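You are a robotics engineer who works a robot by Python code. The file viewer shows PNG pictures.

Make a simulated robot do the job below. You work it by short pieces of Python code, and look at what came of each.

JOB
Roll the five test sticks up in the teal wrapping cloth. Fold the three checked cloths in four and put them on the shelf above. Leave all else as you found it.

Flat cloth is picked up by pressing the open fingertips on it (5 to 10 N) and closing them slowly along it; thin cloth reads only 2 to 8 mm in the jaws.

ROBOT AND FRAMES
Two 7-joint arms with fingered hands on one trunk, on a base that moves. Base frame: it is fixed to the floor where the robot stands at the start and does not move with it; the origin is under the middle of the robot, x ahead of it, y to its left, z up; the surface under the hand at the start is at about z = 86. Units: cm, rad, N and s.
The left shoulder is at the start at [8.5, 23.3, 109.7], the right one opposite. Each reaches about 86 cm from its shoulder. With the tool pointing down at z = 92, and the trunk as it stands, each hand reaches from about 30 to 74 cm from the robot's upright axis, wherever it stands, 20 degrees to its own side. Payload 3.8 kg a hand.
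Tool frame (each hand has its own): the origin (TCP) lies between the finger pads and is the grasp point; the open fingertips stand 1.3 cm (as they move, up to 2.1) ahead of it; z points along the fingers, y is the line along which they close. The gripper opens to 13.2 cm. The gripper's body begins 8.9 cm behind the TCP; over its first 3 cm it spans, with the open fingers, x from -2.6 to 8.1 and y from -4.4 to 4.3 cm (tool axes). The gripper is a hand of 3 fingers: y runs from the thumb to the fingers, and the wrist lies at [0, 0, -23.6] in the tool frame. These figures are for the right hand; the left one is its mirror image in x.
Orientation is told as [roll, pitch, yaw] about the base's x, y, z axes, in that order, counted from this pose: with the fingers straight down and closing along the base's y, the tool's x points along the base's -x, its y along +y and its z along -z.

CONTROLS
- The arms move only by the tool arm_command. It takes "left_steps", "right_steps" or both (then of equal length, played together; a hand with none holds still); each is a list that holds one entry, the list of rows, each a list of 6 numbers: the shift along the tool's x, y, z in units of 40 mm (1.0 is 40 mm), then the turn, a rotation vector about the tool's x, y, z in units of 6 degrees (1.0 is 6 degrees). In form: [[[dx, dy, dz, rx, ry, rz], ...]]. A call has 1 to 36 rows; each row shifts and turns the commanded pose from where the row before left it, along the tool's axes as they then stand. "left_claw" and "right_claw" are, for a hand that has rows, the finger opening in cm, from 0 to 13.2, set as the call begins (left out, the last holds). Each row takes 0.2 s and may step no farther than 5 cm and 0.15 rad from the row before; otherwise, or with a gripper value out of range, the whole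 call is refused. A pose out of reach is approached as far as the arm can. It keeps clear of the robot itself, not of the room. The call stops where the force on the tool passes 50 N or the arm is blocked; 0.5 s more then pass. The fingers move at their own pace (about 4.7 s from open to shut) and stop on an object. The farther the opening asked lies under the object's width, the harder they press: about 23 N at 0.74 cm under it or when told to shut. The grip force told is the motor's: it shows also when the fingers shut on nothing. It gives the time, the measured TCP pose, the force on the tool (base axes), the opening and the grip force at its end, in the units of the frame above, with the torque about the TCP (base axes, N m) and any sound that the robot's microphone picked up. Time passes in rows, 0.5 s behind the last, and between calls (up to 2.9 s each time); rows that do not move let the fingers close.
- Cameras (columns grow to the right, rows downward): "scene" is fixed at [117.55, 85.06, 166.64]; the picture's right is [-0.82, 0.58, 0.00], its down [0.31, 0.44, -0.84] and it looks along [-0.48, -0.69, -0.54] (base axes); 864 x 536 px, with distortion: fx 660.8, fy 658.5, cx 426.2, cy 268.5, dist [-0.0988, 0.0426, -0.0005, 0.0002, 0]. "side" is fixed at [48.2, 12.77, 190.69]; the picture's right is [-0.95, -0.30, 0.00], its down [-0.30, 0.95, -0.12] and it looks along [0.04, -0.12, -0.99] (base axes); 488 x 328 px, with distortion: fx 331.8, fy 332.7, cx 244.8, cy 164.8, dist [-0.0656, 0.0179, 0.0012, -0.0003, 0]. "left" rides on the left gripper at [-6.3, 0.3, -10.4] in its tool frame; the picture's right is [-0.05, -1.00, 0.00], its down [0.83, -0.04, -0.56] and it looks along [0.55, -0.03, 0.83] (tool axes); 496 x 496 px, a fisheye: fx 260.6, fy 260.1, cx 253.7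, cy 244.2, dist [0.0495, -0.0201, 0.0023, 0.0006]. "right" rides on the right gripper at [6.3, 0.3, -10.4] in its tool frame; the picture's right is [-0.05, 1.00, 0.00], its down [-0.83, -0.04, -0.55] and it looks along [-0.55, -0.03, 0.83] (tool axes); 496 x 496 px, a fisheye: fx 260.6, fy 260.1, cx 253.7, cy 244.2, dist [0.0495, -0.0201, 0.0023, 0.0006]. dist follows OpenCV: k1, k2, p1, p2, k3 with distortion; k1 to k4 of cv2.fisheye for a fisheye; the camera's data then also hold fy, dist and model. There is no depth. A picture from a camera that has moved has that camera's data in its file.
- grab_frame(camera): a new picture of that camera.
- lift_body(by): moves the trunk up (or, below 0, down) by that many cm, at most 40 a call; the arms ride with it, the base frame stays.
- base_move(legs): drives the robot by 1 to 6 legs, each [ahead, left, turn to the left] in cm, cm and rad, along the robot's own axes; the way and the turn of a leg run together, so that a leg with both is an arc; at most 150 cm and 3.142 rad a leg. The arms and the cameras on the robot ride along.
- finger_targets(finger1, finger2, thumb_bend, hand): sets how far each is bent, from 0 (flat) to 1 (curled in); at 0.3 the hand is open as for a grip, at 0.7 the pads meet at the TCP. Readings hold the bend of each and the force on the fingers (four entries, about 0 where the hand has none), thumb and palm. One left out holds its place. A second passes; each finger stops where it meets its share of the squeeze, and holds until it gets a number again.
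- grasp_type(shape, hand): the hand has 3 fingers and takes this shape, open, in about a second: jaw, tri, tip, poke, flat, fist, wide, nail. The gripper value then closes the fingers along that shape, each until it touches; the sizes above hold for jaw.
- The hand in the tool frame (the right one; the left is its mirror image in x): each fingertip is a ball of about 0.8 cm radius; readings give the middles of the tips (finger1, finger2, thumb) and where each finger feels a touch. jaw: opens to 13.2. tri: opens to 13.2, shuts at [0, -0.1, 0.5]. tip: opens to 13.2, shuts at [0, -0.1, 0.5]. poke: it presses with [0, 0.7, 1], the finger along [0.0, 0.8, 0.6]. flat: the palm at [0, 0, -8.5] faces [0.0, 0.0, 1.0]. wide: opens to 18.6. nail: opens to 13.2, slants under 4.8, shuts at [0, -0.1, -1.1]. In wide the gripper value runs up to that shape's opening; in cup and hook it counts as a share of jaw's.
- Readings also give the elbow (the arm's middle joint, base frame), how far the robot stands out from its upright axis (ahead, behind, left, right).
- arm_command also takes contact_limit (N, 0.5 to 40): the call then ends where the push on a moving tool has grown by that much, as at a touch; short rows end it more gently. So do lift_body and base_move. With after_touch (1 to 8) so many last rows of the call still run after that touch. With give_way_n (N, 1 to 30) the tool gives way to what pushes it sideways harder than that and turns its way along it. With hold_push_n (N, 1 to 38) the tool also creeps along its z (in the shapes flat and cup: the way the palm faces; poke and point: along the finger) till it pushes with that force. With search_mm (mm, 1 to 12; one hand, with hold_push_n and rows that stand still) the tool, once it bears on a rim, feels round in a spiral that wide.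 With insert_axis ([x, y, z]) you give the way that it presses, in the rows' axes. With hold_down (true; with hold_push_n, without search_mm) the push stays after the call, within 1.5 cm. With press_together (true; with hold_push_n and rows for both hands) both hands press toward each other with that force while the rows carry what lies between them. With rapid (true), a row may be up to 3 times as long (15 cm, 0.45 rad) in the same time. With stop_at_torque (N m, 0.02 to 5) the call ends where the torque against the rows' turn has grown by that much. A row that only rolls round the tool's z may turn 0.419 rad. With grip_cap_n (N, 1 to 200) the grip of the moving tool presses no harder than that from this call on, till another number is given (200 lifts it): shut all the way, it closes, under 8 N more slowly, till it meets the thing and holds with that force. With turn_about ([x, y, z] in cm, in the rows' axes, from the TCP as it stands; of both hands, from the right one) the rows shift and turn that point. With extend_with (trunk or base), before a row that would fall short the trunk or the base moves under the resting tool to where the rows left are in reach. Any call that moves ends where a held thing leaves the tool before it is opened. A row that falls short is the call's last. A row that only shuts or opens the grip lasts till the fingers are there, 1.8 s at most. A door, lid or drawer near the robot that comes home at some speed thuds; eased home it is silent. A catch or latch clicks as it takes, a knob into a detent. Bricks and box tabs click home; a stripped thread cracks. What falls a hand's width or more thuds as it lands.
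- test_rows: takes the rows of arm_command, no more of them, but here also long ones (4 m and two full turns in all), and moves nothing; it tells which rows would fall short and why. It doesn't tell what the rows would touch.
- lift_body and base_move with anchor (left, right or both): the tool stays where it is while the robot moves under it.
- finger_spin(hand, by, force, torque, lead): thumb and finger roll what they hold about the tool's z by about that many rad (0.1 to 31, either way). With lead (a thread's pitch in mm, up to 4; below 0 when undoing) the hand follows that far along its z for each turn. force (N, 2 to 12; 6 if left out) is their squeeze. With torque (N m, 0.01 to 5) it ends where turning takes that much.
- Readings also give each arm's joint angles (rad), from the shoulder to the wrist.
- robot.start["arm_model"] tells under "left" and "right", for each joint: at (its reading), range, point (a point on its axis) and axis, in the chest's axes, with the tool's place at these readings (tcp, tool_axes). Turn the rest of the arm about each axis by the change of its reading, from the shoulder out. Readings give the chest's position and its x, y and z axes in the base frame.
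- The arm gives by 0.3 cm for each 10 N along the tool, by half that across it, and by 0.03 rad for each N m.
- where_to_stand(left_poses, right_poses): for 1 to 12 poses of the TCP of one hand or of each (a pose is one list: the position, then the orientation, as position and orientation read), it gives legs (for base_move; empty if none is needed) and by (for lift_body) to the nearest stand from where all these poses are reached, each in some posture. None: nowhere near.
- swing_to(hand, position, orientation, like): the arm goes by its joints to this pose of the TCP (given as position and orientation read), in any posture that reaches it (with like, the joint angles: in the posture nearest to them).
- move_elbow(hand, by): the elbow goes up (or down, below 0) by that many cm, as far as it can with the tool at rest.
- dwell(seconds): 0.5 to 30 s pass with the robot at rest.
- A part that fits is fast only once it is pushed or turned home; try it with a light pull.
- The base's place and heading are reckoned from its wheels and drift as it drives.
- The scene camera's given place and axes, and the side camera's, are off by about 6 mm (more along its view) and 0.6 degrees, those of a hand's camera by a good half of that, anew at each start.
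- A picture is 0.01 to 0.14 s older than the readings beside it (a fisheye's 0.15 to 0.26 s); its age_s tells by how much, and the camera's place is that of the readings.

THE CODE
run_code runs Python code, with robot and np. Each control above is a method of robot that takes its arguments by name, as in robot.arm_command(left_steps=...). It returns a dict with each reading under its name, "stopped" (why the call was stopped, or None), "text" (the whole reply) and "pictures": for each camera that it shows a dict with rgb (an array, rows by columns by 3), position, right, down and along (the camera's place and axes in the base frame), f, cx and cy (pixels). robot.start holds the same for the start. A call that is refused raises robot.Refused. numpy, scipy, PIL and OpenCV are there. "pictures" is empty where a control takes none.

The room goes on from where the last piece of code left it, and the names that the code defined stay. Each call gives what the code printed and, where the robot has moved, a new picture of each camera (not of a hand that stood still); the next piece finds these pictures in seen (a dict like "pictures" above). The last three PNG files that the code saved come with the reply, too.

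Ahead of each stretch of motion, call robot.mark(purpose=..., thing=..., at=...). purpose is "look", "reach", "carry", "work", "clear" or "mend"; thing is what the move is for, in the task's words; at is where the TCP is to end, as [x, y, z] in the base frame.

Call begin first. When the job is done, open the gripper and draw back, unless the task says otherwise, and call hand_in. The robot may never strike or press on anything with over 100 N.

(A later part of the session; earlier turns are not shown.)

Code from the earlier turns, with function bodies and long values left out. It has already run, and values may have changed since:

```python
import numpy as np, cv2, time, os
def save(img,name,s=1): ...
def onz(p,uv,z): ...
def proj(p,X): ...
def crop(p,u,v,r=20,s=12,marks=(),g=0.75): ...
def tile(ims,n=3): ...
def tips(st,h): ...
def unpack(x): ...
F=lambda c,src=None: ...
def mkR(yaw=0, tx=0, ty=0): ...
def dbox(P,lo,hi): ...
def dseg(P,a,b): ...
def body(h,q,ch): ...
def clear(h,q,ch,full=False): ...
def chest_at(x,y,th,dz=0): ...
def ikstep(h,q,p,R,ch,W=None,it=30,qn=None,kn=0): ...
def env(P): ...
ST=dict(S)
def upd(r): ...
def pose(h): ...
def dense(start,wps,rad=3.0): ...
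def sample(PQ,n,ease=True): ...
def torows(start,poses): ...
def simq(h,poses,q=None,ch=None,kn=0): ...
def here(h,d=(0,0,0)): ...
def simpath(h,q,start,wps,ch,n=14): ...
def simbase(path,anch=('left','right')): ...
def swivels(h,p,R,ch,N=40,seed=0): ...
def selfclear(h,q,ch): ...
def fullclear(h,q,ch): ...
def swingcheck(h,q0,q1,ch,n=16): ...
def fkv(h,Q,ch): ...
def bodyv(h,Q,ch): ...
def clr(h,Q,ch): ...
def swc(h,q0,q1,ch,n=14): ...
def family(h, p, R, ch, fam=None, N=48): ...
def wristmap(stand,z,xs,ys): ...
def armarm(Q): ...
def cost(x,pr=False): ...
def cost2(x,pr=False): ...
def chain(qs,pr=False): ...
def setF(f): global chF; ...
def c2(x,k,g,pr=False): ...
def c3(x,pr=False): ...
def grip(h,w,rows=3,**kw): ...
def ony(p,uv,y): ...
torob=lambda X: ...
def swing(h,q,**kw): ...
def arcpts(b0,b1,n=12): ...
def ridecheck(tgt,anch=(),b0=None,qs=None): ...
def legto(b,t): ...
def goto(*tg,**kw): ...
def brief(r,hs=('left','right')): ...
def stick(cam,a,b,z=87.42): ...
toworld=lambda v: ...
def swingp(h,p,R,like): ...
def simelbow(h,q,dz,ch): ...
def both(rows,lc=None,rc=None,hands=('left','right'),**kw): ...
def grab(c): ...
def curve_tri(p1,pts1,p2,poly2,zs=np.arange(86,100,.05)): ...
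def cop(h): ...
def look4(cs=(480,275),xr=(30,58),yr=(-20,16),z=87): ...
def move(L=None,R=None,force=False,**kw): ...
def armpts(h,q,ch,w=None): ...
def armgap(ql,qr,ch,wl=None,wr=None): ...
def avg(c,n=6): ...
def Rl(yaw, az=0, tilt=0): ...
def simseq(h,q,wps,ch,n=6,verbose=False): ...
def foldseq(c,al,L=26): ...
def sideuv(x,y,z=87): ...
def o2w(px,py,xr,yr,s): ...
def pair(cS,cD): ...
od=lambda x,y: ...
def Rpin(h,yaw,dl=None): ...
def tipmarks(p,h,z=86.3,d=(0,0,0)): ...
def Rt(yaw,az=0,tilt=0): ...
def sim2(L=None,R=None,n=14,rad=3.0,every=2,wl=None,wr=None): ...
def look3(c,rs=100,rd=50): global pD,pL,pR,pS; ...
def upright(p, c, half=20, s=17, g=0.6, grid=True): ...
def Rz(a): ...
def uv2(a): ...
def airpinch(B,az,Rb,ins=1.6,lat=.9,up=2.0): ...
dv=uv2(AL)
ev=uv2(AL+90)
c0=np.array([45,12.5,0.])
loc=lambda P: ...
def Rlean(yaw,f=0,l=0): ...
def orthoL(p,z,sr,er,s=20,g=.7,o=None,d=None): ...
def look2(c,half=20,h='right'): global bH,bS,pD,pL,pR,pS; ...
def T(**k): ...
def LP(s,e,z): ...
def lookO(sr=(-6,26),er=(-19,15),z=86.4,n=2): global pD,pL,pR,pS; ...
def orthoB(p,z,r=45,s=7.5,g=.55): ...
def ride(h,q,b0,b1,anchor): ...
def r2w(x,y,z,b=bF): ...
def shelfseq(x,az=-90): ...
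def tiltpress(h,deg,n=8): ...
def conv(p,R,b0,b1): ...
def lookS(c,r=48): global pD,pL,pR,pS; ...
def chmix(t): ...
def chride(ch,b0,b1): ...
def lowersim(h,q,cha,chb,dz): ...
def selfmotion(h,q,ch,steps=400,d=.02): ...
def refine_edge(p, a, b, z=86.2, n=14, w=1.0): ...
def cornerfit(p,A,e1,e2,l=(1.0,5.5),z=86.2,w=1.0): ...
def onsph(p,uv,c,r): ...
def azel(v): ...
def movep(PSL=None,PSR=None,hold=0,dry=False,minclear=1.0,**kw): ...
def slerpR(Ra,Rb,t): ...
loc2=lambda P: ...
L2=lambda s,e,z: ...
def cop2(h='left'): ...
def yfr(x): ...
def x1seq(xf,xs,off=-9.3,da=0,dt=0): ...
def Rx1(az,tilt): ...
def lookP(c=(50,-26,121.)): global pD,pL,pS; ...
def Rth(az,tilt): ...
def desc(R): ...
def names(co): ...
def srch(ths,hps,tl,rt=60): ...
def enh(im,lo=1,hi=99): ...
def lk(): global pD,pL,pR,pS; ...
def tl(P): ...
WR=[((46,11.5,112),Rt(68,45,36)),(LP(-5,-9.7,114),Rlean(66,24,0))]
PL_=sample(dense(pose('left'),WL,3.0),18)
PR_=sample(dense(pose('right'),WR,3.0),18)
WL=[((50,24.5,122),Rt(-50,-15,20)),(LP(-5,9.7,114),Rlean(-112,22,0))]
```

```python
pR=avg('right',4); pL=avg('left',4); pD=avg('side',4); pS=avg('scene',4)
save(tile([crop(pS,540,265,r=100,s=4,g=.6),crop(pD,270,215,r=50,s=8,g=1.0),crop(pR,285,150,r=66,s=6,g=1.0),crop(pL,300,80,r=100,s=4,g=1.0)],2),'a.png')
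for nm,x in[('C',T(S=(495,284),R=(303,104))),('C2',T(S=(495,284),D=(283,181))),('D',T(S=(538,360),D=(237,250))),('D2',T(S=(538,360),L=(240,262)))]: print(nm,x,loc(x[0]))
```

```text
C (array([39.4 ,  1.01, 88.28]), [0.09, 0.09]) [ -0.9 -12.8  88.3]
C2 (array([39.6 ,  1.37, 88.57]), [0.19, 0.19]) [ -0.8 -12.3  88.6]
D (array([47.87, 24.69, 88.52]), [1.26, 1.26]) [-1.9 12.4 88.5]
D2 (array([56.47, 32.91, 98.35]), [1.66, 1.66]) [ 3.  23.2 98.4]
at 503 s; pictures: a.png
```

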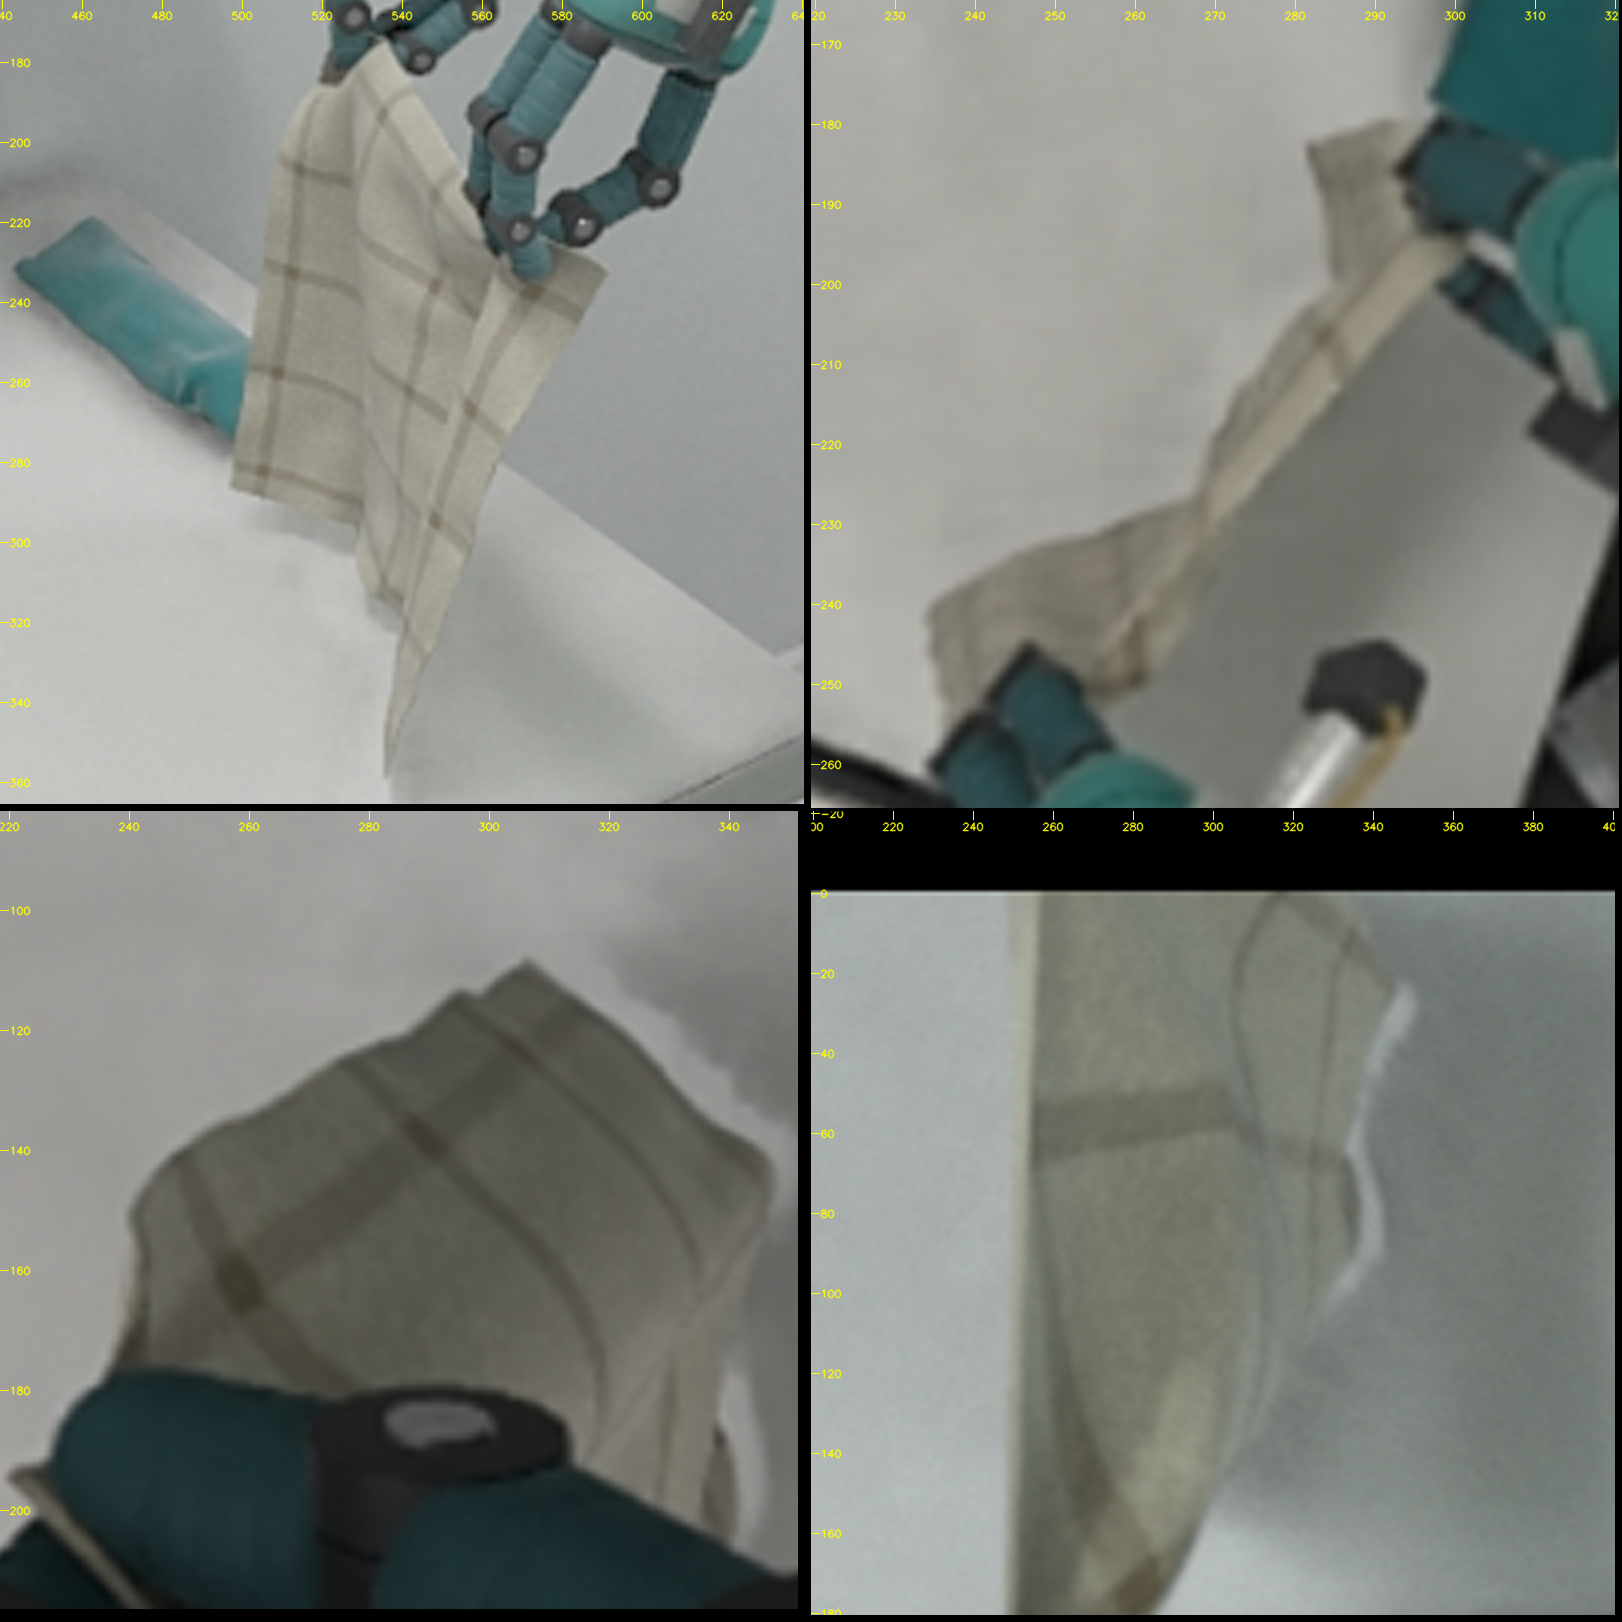

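```python
for z in(86.5,87.5,88.5,89.5):
    P=onz(pS,(536,360),z); print(z,P.round(1),loc(P),proj(pD,P[None])[0].round(1),proj(pL,P[None])[0].round(0),proj(pR,P[None])[0].round(0),np.linalg.norm(P-pose('left')[0]).round(1))
for nm,x in[('C',T(S=(497,286),R=(306,108),D=(281.5,182.5))),('A',T(S=(591,233),L=(250,265))),('B',T(S=(520,183),R=(221,194)))]: print(nm,x,loc(x[0]))
for uv in[(344,22),(335,65),(336,90)]: print(loc(onz(pL,uv,88.2)))
print(loc(onz(pR,(347,143),88.2)),loc(onz(pD,(234,241),88.2)))
save(tile([crop(pL,250,250,r=50,s=8,g=.8),crop(pS,570,235,r=33,s=12,g=.6)],2),'a.png')
```

```text
86.5 [47.4 22.1 86.5] [-1.4  9.8 86.5] [239.1 237.9] [295. 142.] [308. 243.] 27.8
87.5 [48.3 22.9 87.5] [-0.9 10.9 87.5] [235.6 239.8] [289. 150.] [303. 251.] 26.9
88.5 [49.2 23.7 88.5] [-0.3 11.9 88.5] [231.9 241.8] [283. 158.] [298. 259.] 26.1
89.5 [50.  24.5 89.5] [ 0.2 13.  89.5] [228.2 243.8] [277. 166.] [293. 267.] 25.4
C (array([39.5 ,  1.8 , 88.13]), [0.17, 0.29, 0.33]) [ -1.1 -12.   88.1]
A (array([ 43.62,  25.67, 113.81]), [0.75, 0.75]) [ -6.2  11.7 113.8]
B (array([ 38.3 ,   4.22, 112.52]), [0.06, 0.06]) [ -3.1 -10.2 112.5]
[-6.5 -7.3 88.2]
[-5.9 -1.4 88.2]
[-6.4  1.8 88.2]
[-6.7 -7.9 88.2] [-0.7 11.4 88.2]
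at 503 s; pictures: a.png
```

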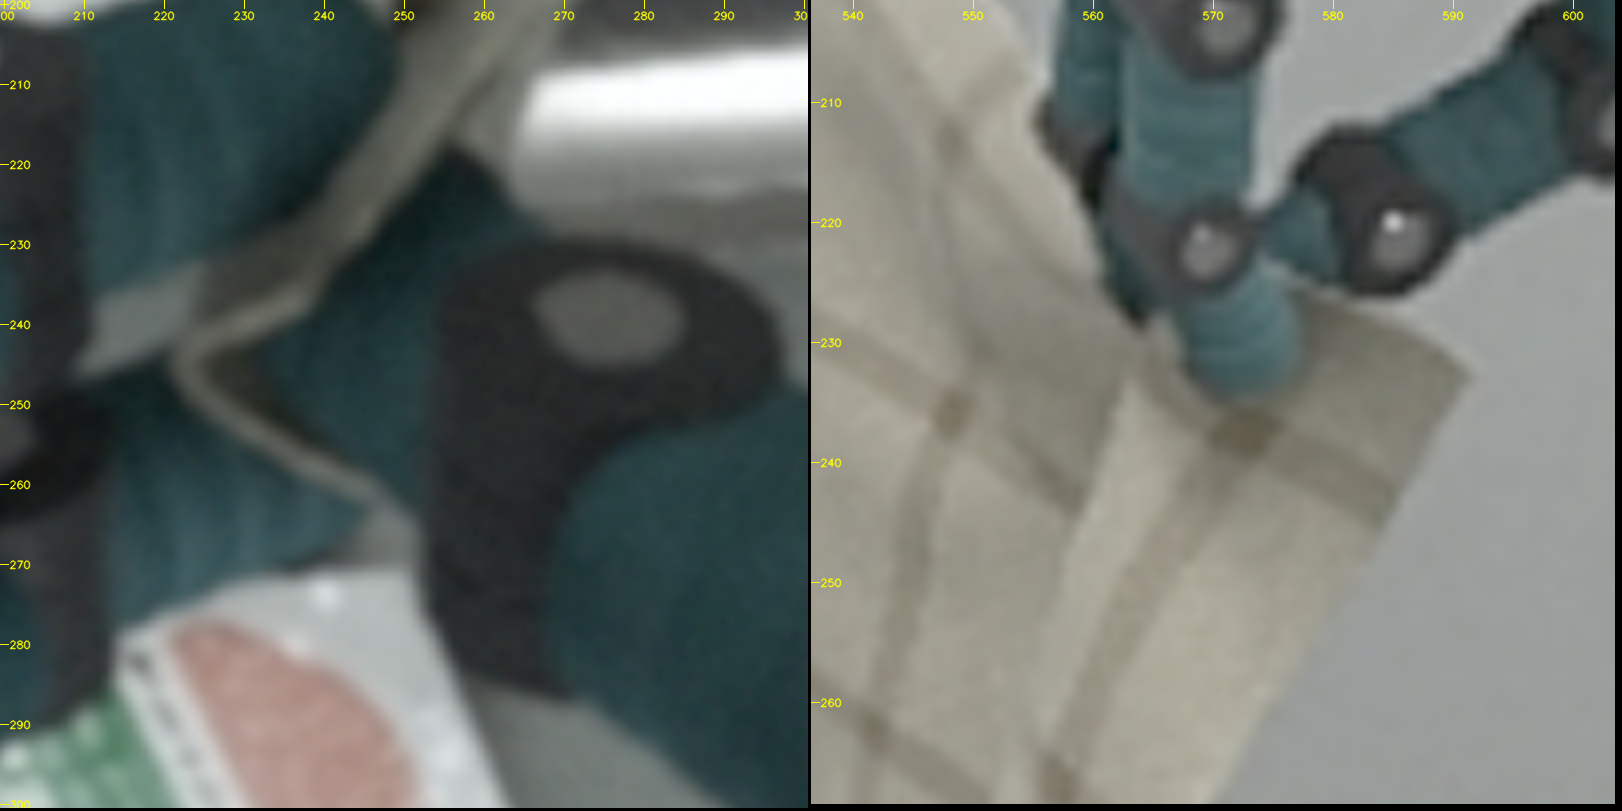

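```python
def lay2(wps,n,e=9.4,yl=-112,yr=66,rad=4.0,dl=(0,0)):
    WL=[(LP(s+dl[0],e,z+dl[1]),Rlean(yl,f,0)) for s,z,f in wps]; WR=[(LP(s,-e,z),Rlean(yr,f,0)) for s,z,f in wps]
    PR=sample(dense(pose('right'),WR,rad),n); PL=sample(dense(pose('left'),WL,rad),n); return PL,PR
PLs,PRs=lay2([(-3.5,111.6,16),(6,109.7,19),(13,103.7,24),(19.5,96.3,28)],20)
print([(loc(a[0]).tolist(),loc(b[0]).tolist(),round(float(np.linalg.norm(a[0]-b[0])),1)) for a,b in zip(PLs,PRs)])
movep(PLs,PRs,dry=True)
```

```text
[([-4.6, 9.4, 113.4], [-4.7, -9.6, 113.5], 19.0), ([-3.5, 9.4, 112.3], [-4.0, -9.5, 112.5], 18.9), ([-2.0, 9.4, 111.6], [-2.8, -9.4, 111.9], 18.9), ([-0.5, 9.4, 111.1], [-1.5, -9.4, 111.3], 18.8), ([1.1, 9.4, 110.7], [0.1, -9.4, 110.9], 18.8), ([2.8, 9.4, 110.3], [1.9, -9.4, 110.5], 18.8), ([4.3, 9.4, 109.8], [3.5, -9.4, 110.1], 18.8), ([5.9, 9.4, 109.2], [5.2, -9.4, 109.5], 18.8), ([7.3, 9.4, 108.4], [6.7, -9.4, 108.7], 18.8), ([8.6, 9.4, 107.4], [8.2, -9.4, 107.8], 18.8), ([9.9, 9.4, 106.3], [9.5, -9.4, 106.7], 18.8), ([11.2, 9.4, 105.2], [10.8, -9.4, 105.6], 18.8), ([12.4, 9.4, 104.1], [12.1, -9.4, 104.4], 18.8), ([13.6, 9.4, 102.9], [13.4, -9.4, 103.1], 18.8), ([14.8, 9.4, 101.7], [14.6, -9.4, 101.9], 18.8), ([15.9, 9.4, 100.4], [15.8, -9.4, 100.6], 18.8), ([17.0, 9.4, 99.1], [16.9, -9.4, 99.2], 18.8), ([18.2, 9.4, 97.8], [18.1, -9.4, 97.9], 18.8), ([19.0, 9.4, 96.8], [19.0, -9.4, 96.8], 18.8), ([19.5, 9.4, 96.3], [19.5, -9.4, 96.3], 18.8)]
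sim left (7.9, 'beak', 'upper') 0.0 margin 0.22 [ 2.14  0.98 -1.48  1.41 -1.76  1.33 -1.99]
sim right (6.1, 'shelf', 'fore') 0.0 margin 0.28 [ 2.13  0.58 -1.35  0.97 -1.74  1.26  0.73]
at 503 s; pictures: none, as the robot has not moved
```

```python
def lay2(wps,n,e=9.4,yl=-112,yr=66,rad=4.0):
    WR=[(LP(s,-e,z),Rlean(yr,f,0)) for s,z,f in wps]
    PR=sample(dense(pose('right'),WR,rad),n); PL=[]
    for p,R in PR:
        s=(p-c0)@dv; f=np.degrees(np.arcsin(R[:,2]@dv)); PL.append((LP(s,e,p[2]),Rlean(yl,f,0)))
    return PL,PR
PLs,PRs=lay2([(-3.5,111.6,16),(6,109.7,19),(13,103.7,24),(19.5,96.3,28)],22)
robot.mark(purpose="work",thing="beige checked cloth (first fold: lay it out)",at=PRs[-1][0].round(1).tolist())
movep(PLs,PRs,hold=1)
lookO()
```

```text
sim left (7.9, 'beak', 'upper') 0.0 margin 0.22 [ 2.14  0.98 -1.48  1.41 -1.76  1.33 -1.99]
sim right (6.1, 'shelf', 'fore') 0.0 margin 0.28 [ 2.13  0.58 -1.35  0.97 -1.74  1.26  0.73]
t 507.4 stopped: None
  left [66.56 14.   96.39] [  27.9    0.3 -112.3] F [-2.1, -6.4, 0.7] w 0.0 gf 23.2 elb [ 51.  48. 117.] q [ 2.14  0.99 -1.48  1.42 -1.76  1.34 -2.  ] (8.0, 'beak', 'upper')
  right [59.48 -3.43 96.22] [-27.5  -0.9  66.4] F [2.2, 5.9, -0.2] w 0.0 gf 22.9 elb [ 20.  -4. 114.] q [ 2.13  0.57 -1.34  0.96 -1.74  1.28  0.72] (7.6, 'shelf', 'upper')
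at 507 s; pictures: scene, right, left, side, a.png
```

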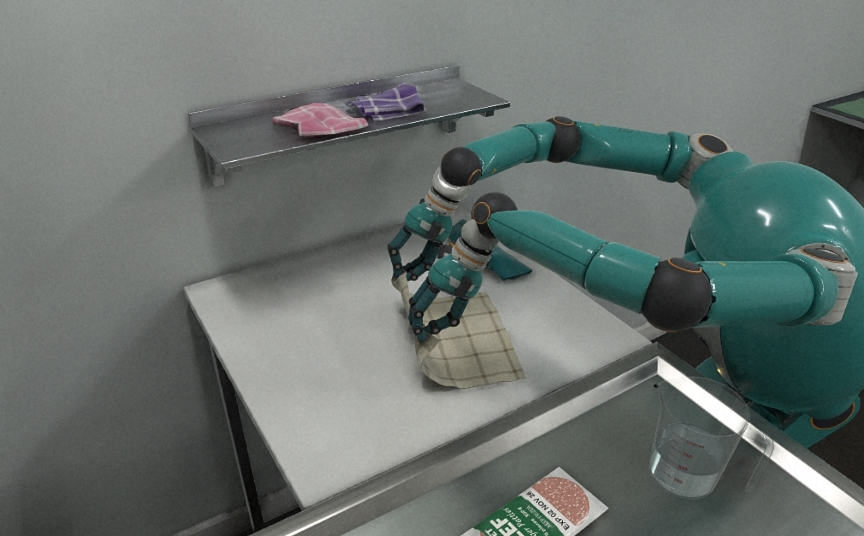

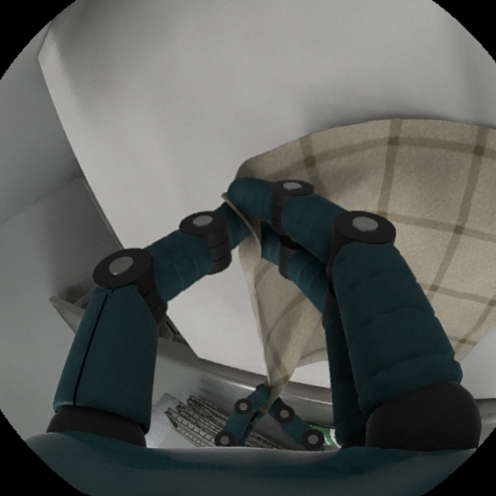

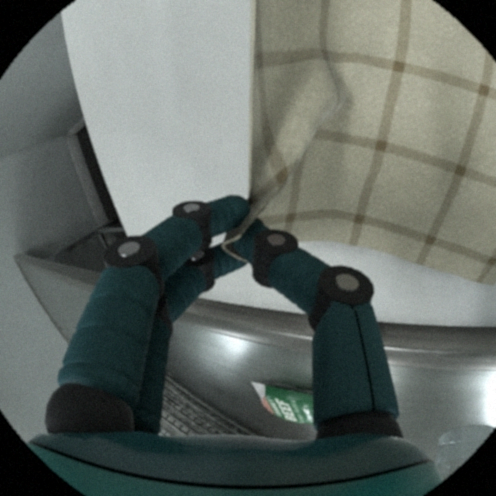

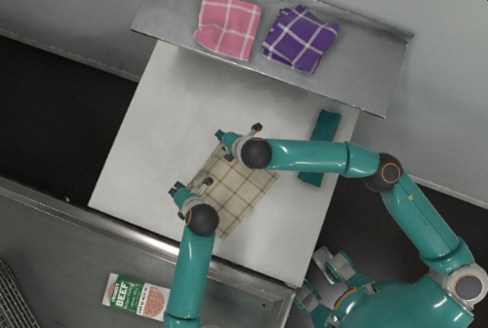

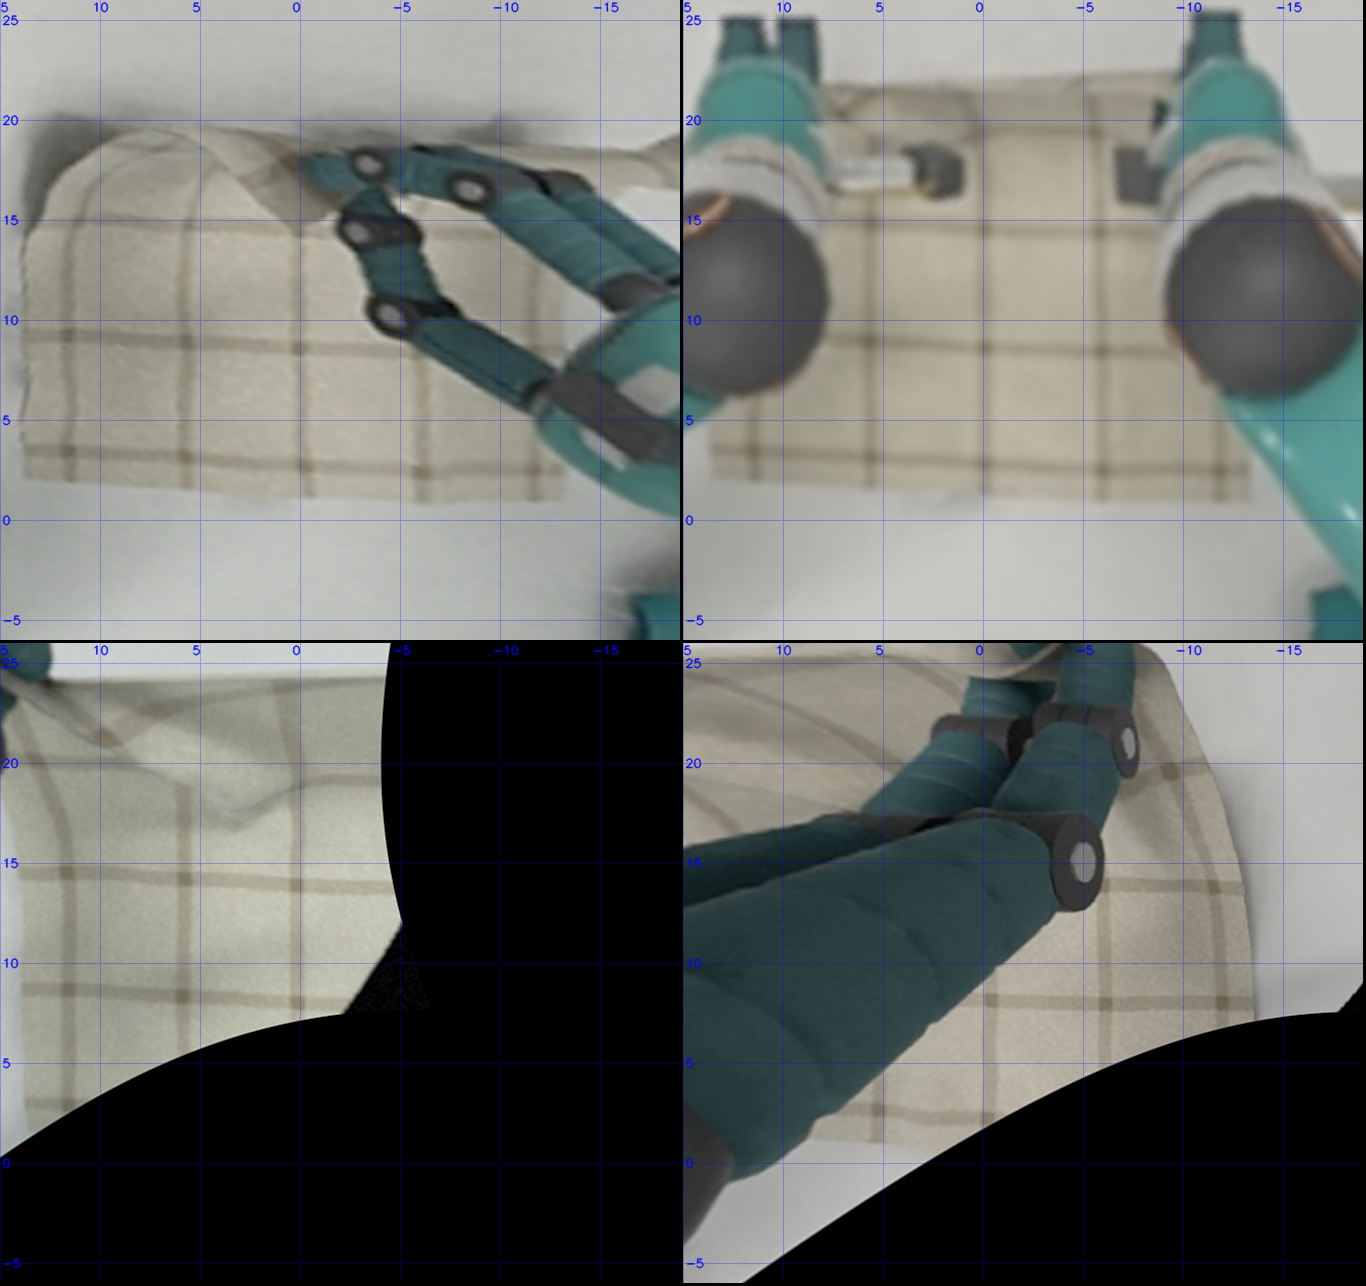

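```python
pR=avg('right',5); pL=avg('left',6); pD=avg('side',5); pS=avg('scene',5)
c=pose('left')[0][None]
save(tile([enh(crop(pL,275,170,r=110,s=4,g=.8)),enh(crop(pR,275,370,r=55,s=8,g=.8)),crop(pS,*proj(pS,c)[0],r=55,s=8,g=.7),enh(crop(pD,*(proj(pD,c)[0]+[10,-10]),r=36,s=12,g=1))],2),'a.png')
```

```text
at 507 s; pictures: a.png
```

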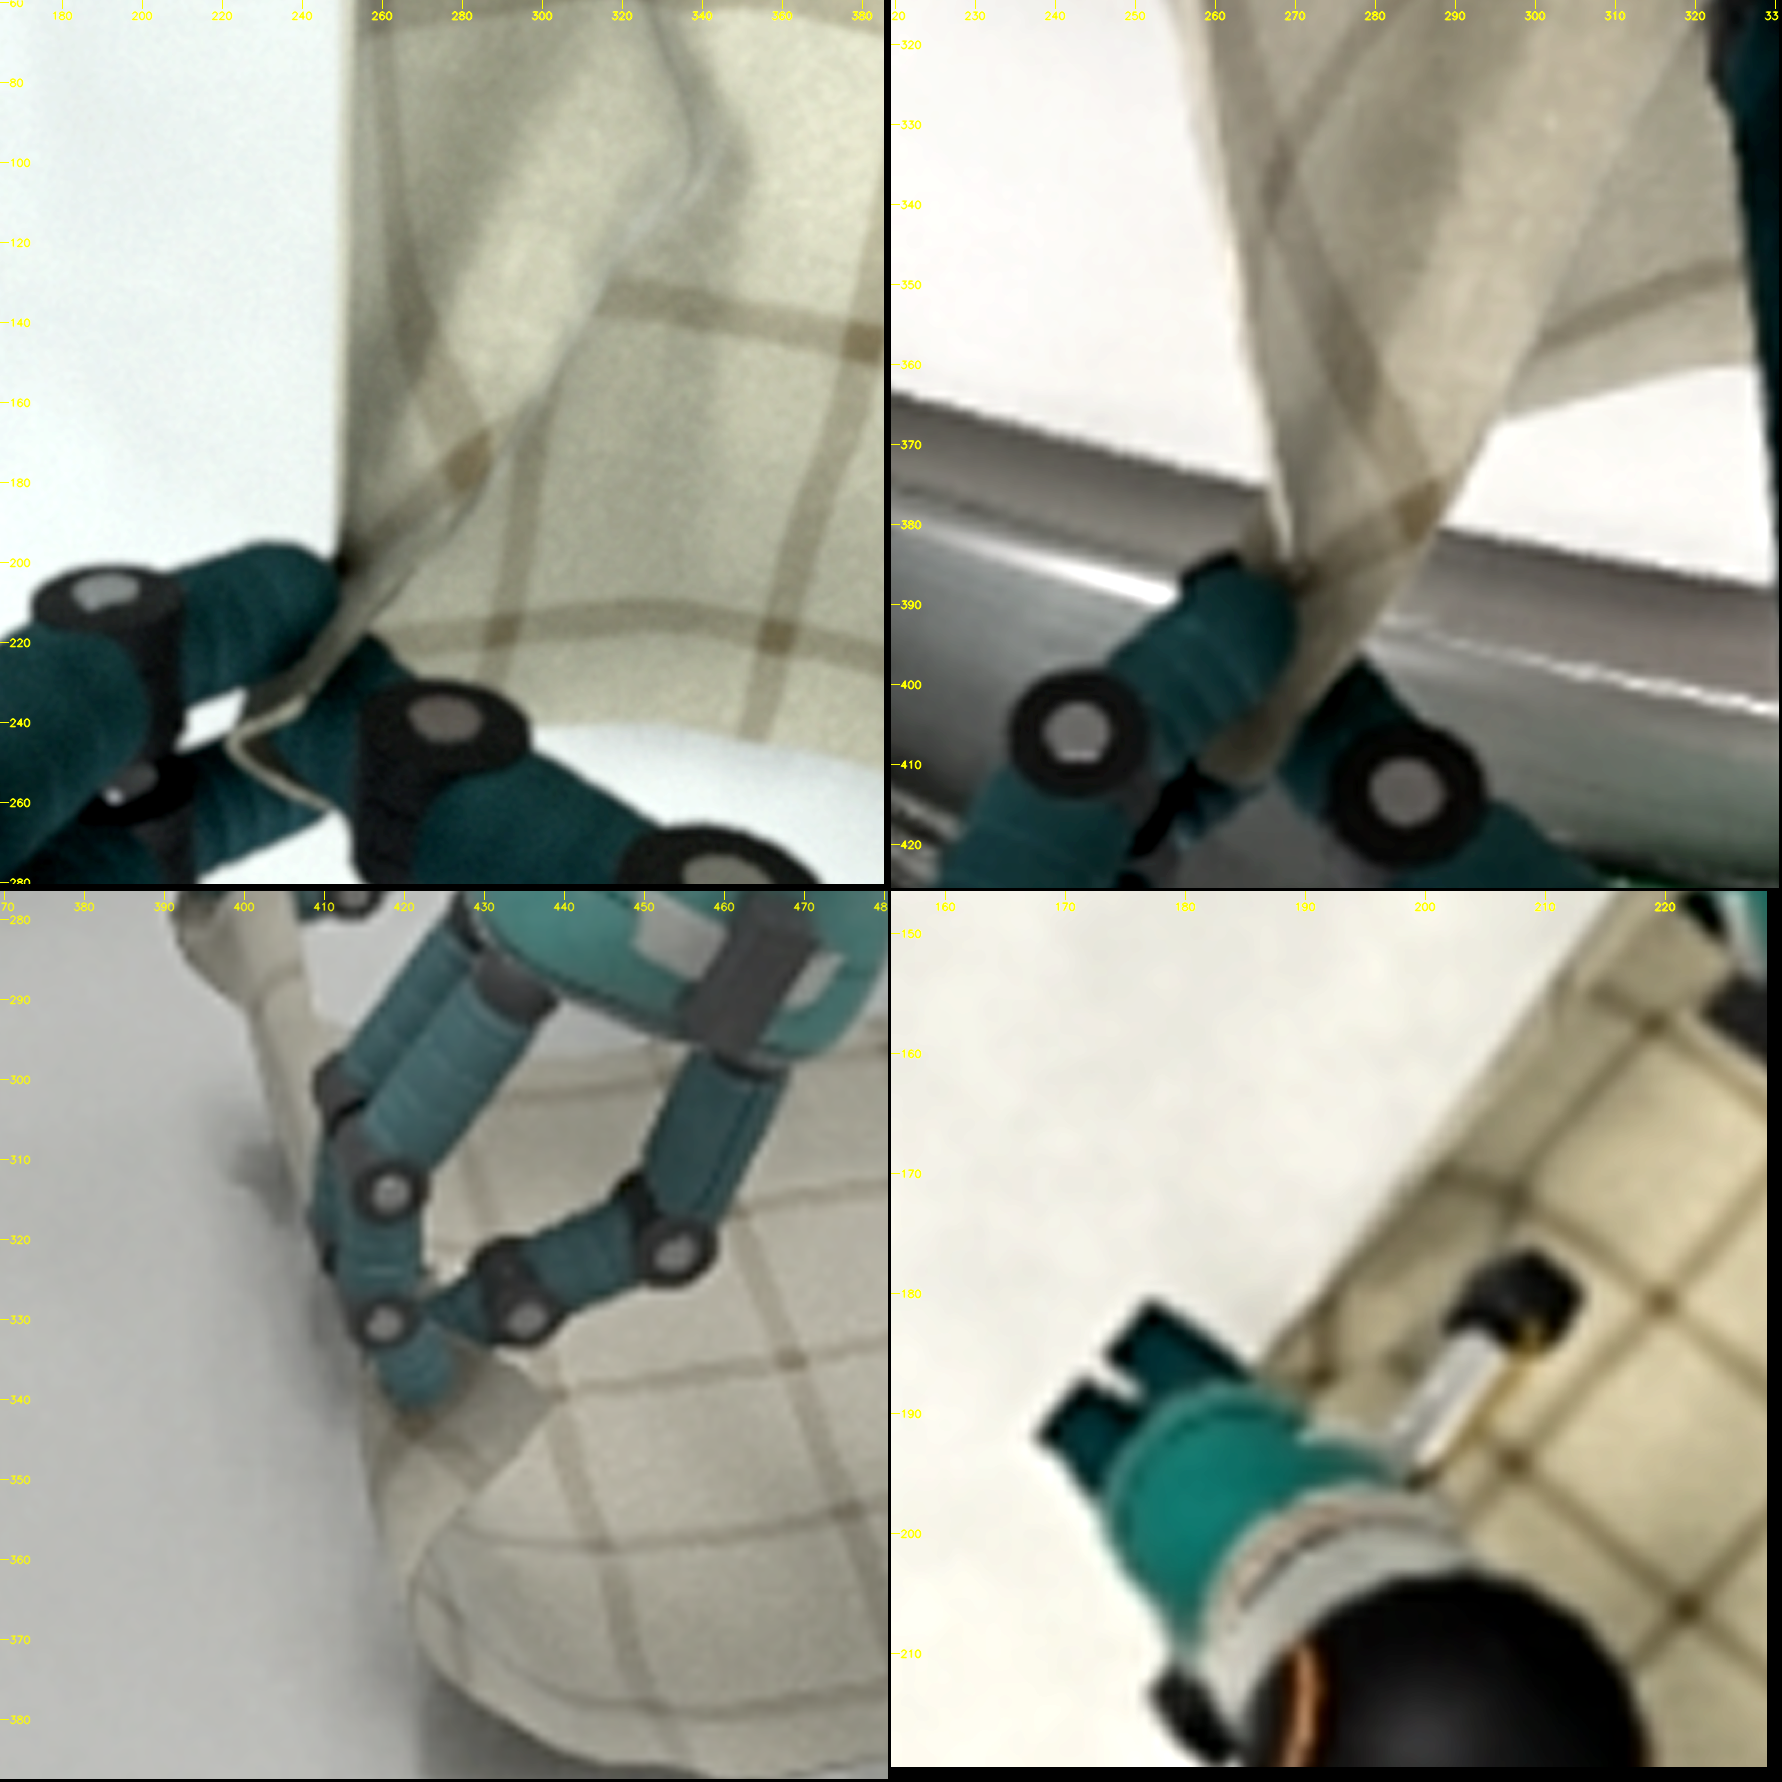

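```python
print({k:v for k,v in ST.items() if k.startswith('left') and ('fing' in k or 'bend' in k or 'thumb' in k or 'touch' in k)})
print([k for k in ST if k.startswith('left')])
def lay3(wps,n,rad=4.0,yl=-112,yr=66):
    # wps: (s,z,lean,eL,eR,dsL)
    pl,Rl0=pose('left'); pr,Rr0=pose('right')
    w0=((pr-c0)@dv,pr[2],np.degrees(np.arcsin(Rr0[:,2]@dv)),(pl-c0)@ev,(pr-c0)@ev,(pl-pr)@dv)
    W=np.array([w0]+list(wps)); WR=[(LP(s,eR,z),Rlean(yr,f,0)) for s,z,f,eL,eR,d in wps]
    PR=sample(dense(pose('right'),WR,rad),n); PL=[]
    o=np.argsort(W[:,0])
    for p,R in PR:
        s=(p-c0)@dv; f=np.degrees(np.arcsin(R[:,2]@dv)); gap=np.interp(s,W[o,0],(W[:,3]-W[:,4])[o]); d=np.interp(s,W[o,0],W[o,5])
        PL.append((LP(s+d,(p-c0)@ev+gap,p[2]),Rlean(yl,f,0)))
    return PL,PR
PLs,PRs=lay3([(14,96.6,32,8.5,-10.0,0),(9,94.0,38,8.0,-10.5,.1),(5.5,91.6,42,7.7,-10.8,.2)],12)
print([(loc(a[0]).tolist(),loc(b[0]).tolist()) for a,b in zip(PLs,PRs)])
movep(PLs,PRs,dry=True)
```

```text
{'left_bend': [0.71, 0.72, 0.7], 'left_finger forces': [0.1, 0.0, 0.0, 0.1, 0.0, 0.0], 'left_fingertips': [[-1.17, 0.4, 0.54], [1.21, 0.29, 0.47], [-0.01, -0.24, 0.36]], 'left_touch': [None, None, [-0.37, -3.22, 1.42]]}
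['left_position', 'left_orientation', 'left_force', 'left_ft_torque', 'left_grip_width', 'left_grip_force', 'left_shape', 'left_bend', 'left_finger forces', 'left_fingertips', 'left_joint angles', 'left_elbow', "left joints allow a turn about the tool's z of", 'left_mean force', 'left_touch']
[([18.6, 9.3, 96.3], [18.6, -9.4, 96.3]), ([17.3, 9.1, 96.4], [17.2, -9.6, 96.4]), ([15.8, 8.8, 96.3], [15.8, -9.8, 96.3]), ([14.5, 8.6, 96.1], [14.5, -9.9, 96.1]), ([13.1, 8.4, 95.8], [13.1, -10.1, 95.8]), ([11.9, 8.3, 95.4], [11.8, -10.2, 95.4]), ([10.7, 8.2, 94.8], [10.6, -10.3, 94.8]), ([9.4, 8.0, 94.0], [9.3, -10.5, 94.0]), ([8.3, 7.9, 93.3], [8.1, -10.6, 93.3]), ([7.0, 7.8, 92.5], [6.9, -10.7, 92.5]), ([6.2, 7.7, 91.9], [6.0, -10.8, 91.9]), ([5.7, 7.7, 91.6], [5.5, -10.8, 91.6])]
sim left (7.4, 'beak', 'upper') 0.0 margin 0.36 [ 2.11  1.05 -1.58  2.15 -2.18  1.49 -1.28]
sim right (5.1, 'shelf', 'fore') 0.0 margin 0.51 [ 1.99  0.98 -1.42  2.   -2.22  1.25  1.45]
at 507 s; pictures: none, as the robot has not moved
```

```python
robot.mark(purpose="work",thing="beige checked cloth (first fold)",at=PRs[-1][0].round(1).tolist())
movep(PLs,PRs,hold=1)
lookO(sr=(-8,24))
```

```text
sim left (7.4, 'beak', 'upper') 0.0 margin 0.36 [ 2.11  1.05 -1.58  2.15 -2.18  1.49 -1.28]
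sim right (5.1, 'shelf', 'fore') 0.0 margin 0.51 [ 1.99  0.98 -1.42  2.   -2.22  1.25  1.45]
t 510.4 stopped: None
  left [53.33 17.62 91.48] [  42.     0.2 -112.1] F [-1.5, -4.0, 0.5] w 0.0 gf 22.9 elb [ 51.  50. 116.] q [ 2.11  1.05 -1.58  2.15 -2.18  1.48 -1.28] (7.4, 'beak', 'upper')
  right [46.14  0.4  91.51] [-42.4  -1.4  66.3] F [1.5, 3.1, 0.0] w 0.0 gf 23.1 elb [ 10. -14. 113.] q [ 1.99  0.98 -1.43  2.   -2.23  1.24  1.47] (8.3, 'shelf', 'fore')
at 510 s; pictures: scene, right, left, side, a.png
```

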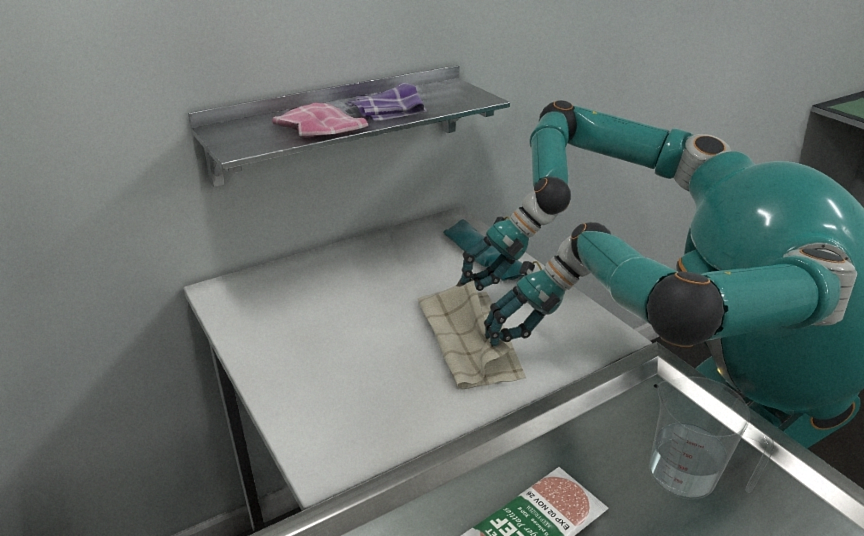

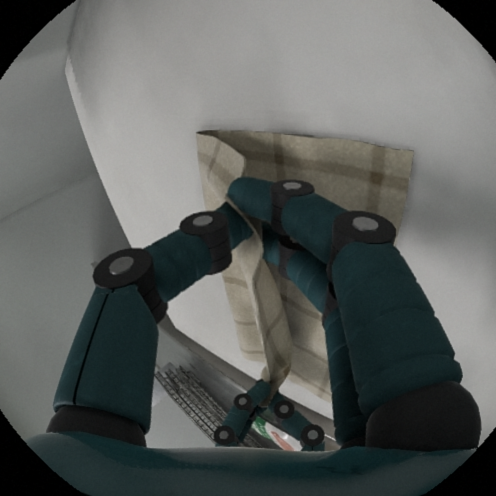

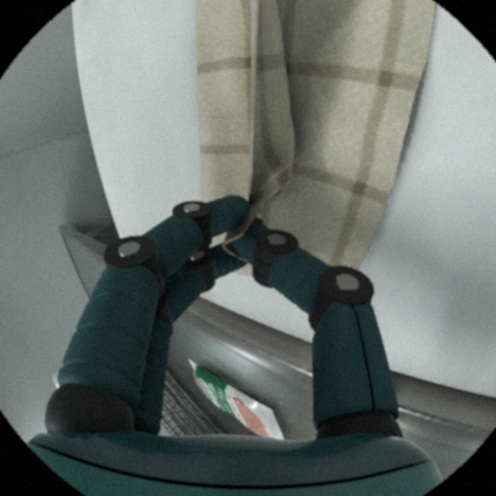

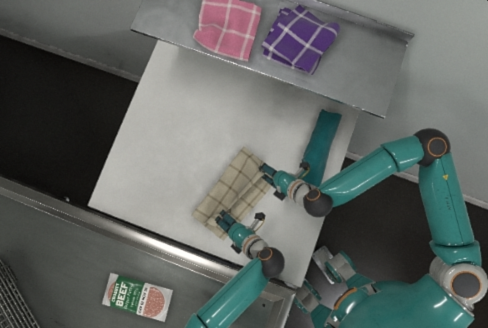

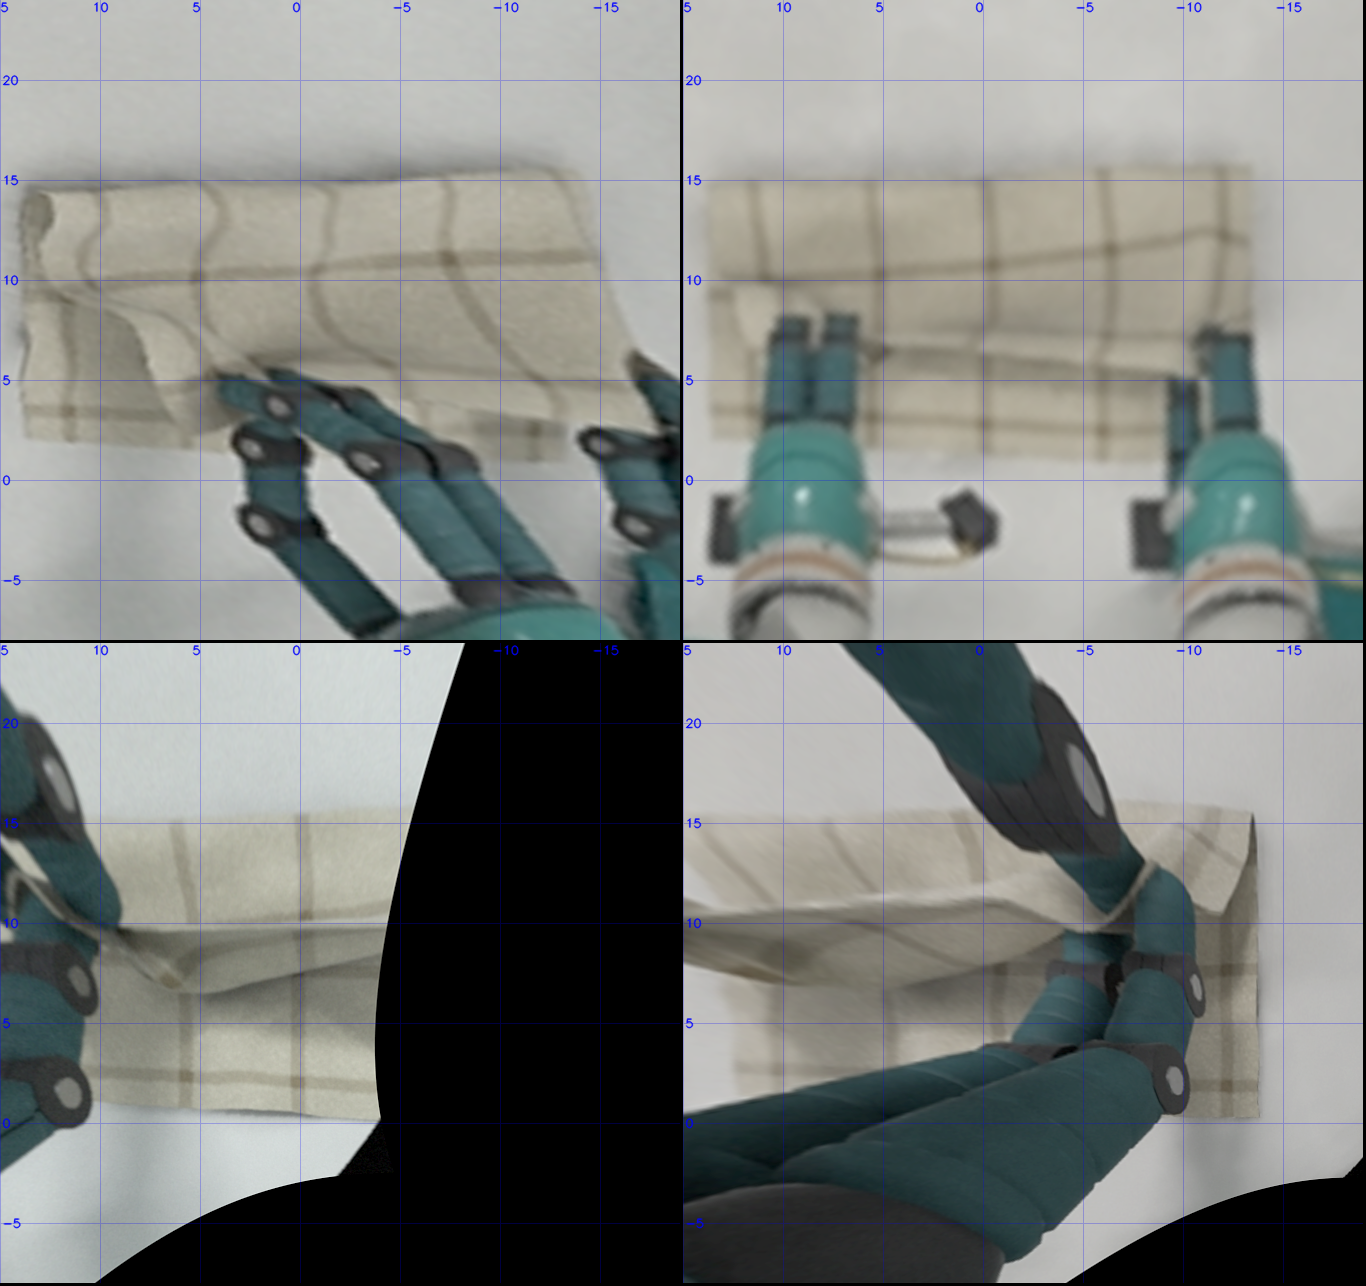

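```python
robot.mark(purpose="mend",thing="beige checked cloth (free a caught pleat)",at=pose('left')[0].round(1).tolist())
r=upd(robot.finger_targets(finger1=0.62,hand='left')); brief(r,('left','right')); print(ST['left_bend'],ST['left_fingertips'],ST['left_finger forces'])
pR=avg('right',4); pL=avg('left',4); pD=avg('side',4); pS=avg('scene',4); c=pose('left')[0][None]
save(tile([enh(crop(pL,265,180,r=110,s=4,g=.8)),enh(crop(pR,270,350,r=73,s=6,g=.8)),crop(pS,*proj(pS,c)[0],r=55,s=8,g=.7),enh(crop(pD,*(proj(pD,c)[0]+[5,-10]),r=44,s=10,g=1))],2),'a.png')
```

```text
t 511.3 stopped: None
  left [53.45 17.79 91.44] [  42.1    0.3 -111.7] F [-0.2, -0.8, 0.3] w 0.59 gf 0.0 elb [ 51.  50. 116.] q [ 2.11  1.05 -1.58  2.15 -2.18  1.48 -1.28] (7.4, 'beak', 'upper')
  right [46.1   0.24 91.49] [-42.3  -1.5  66.2] F [0.1, -0.1, 0.4] w 0.0 gf 22.9 elb [ 10. -14. 113.] q [ 1.99  0.99 -1.43  2.   -2.23  1.24  1.47] (8.3, 'shelf', 'fore')
[0.62, 0.71, 0.7] [[-1.19, 2.07, 0.48], [1.17, 0.51, 0.48], [0.04, 0.32, 0.07]] [0.0, 0.1, 0.0, 0.1, 0.1, 0.0]
at 511 s; pictures: scene, left, side, a.png
```

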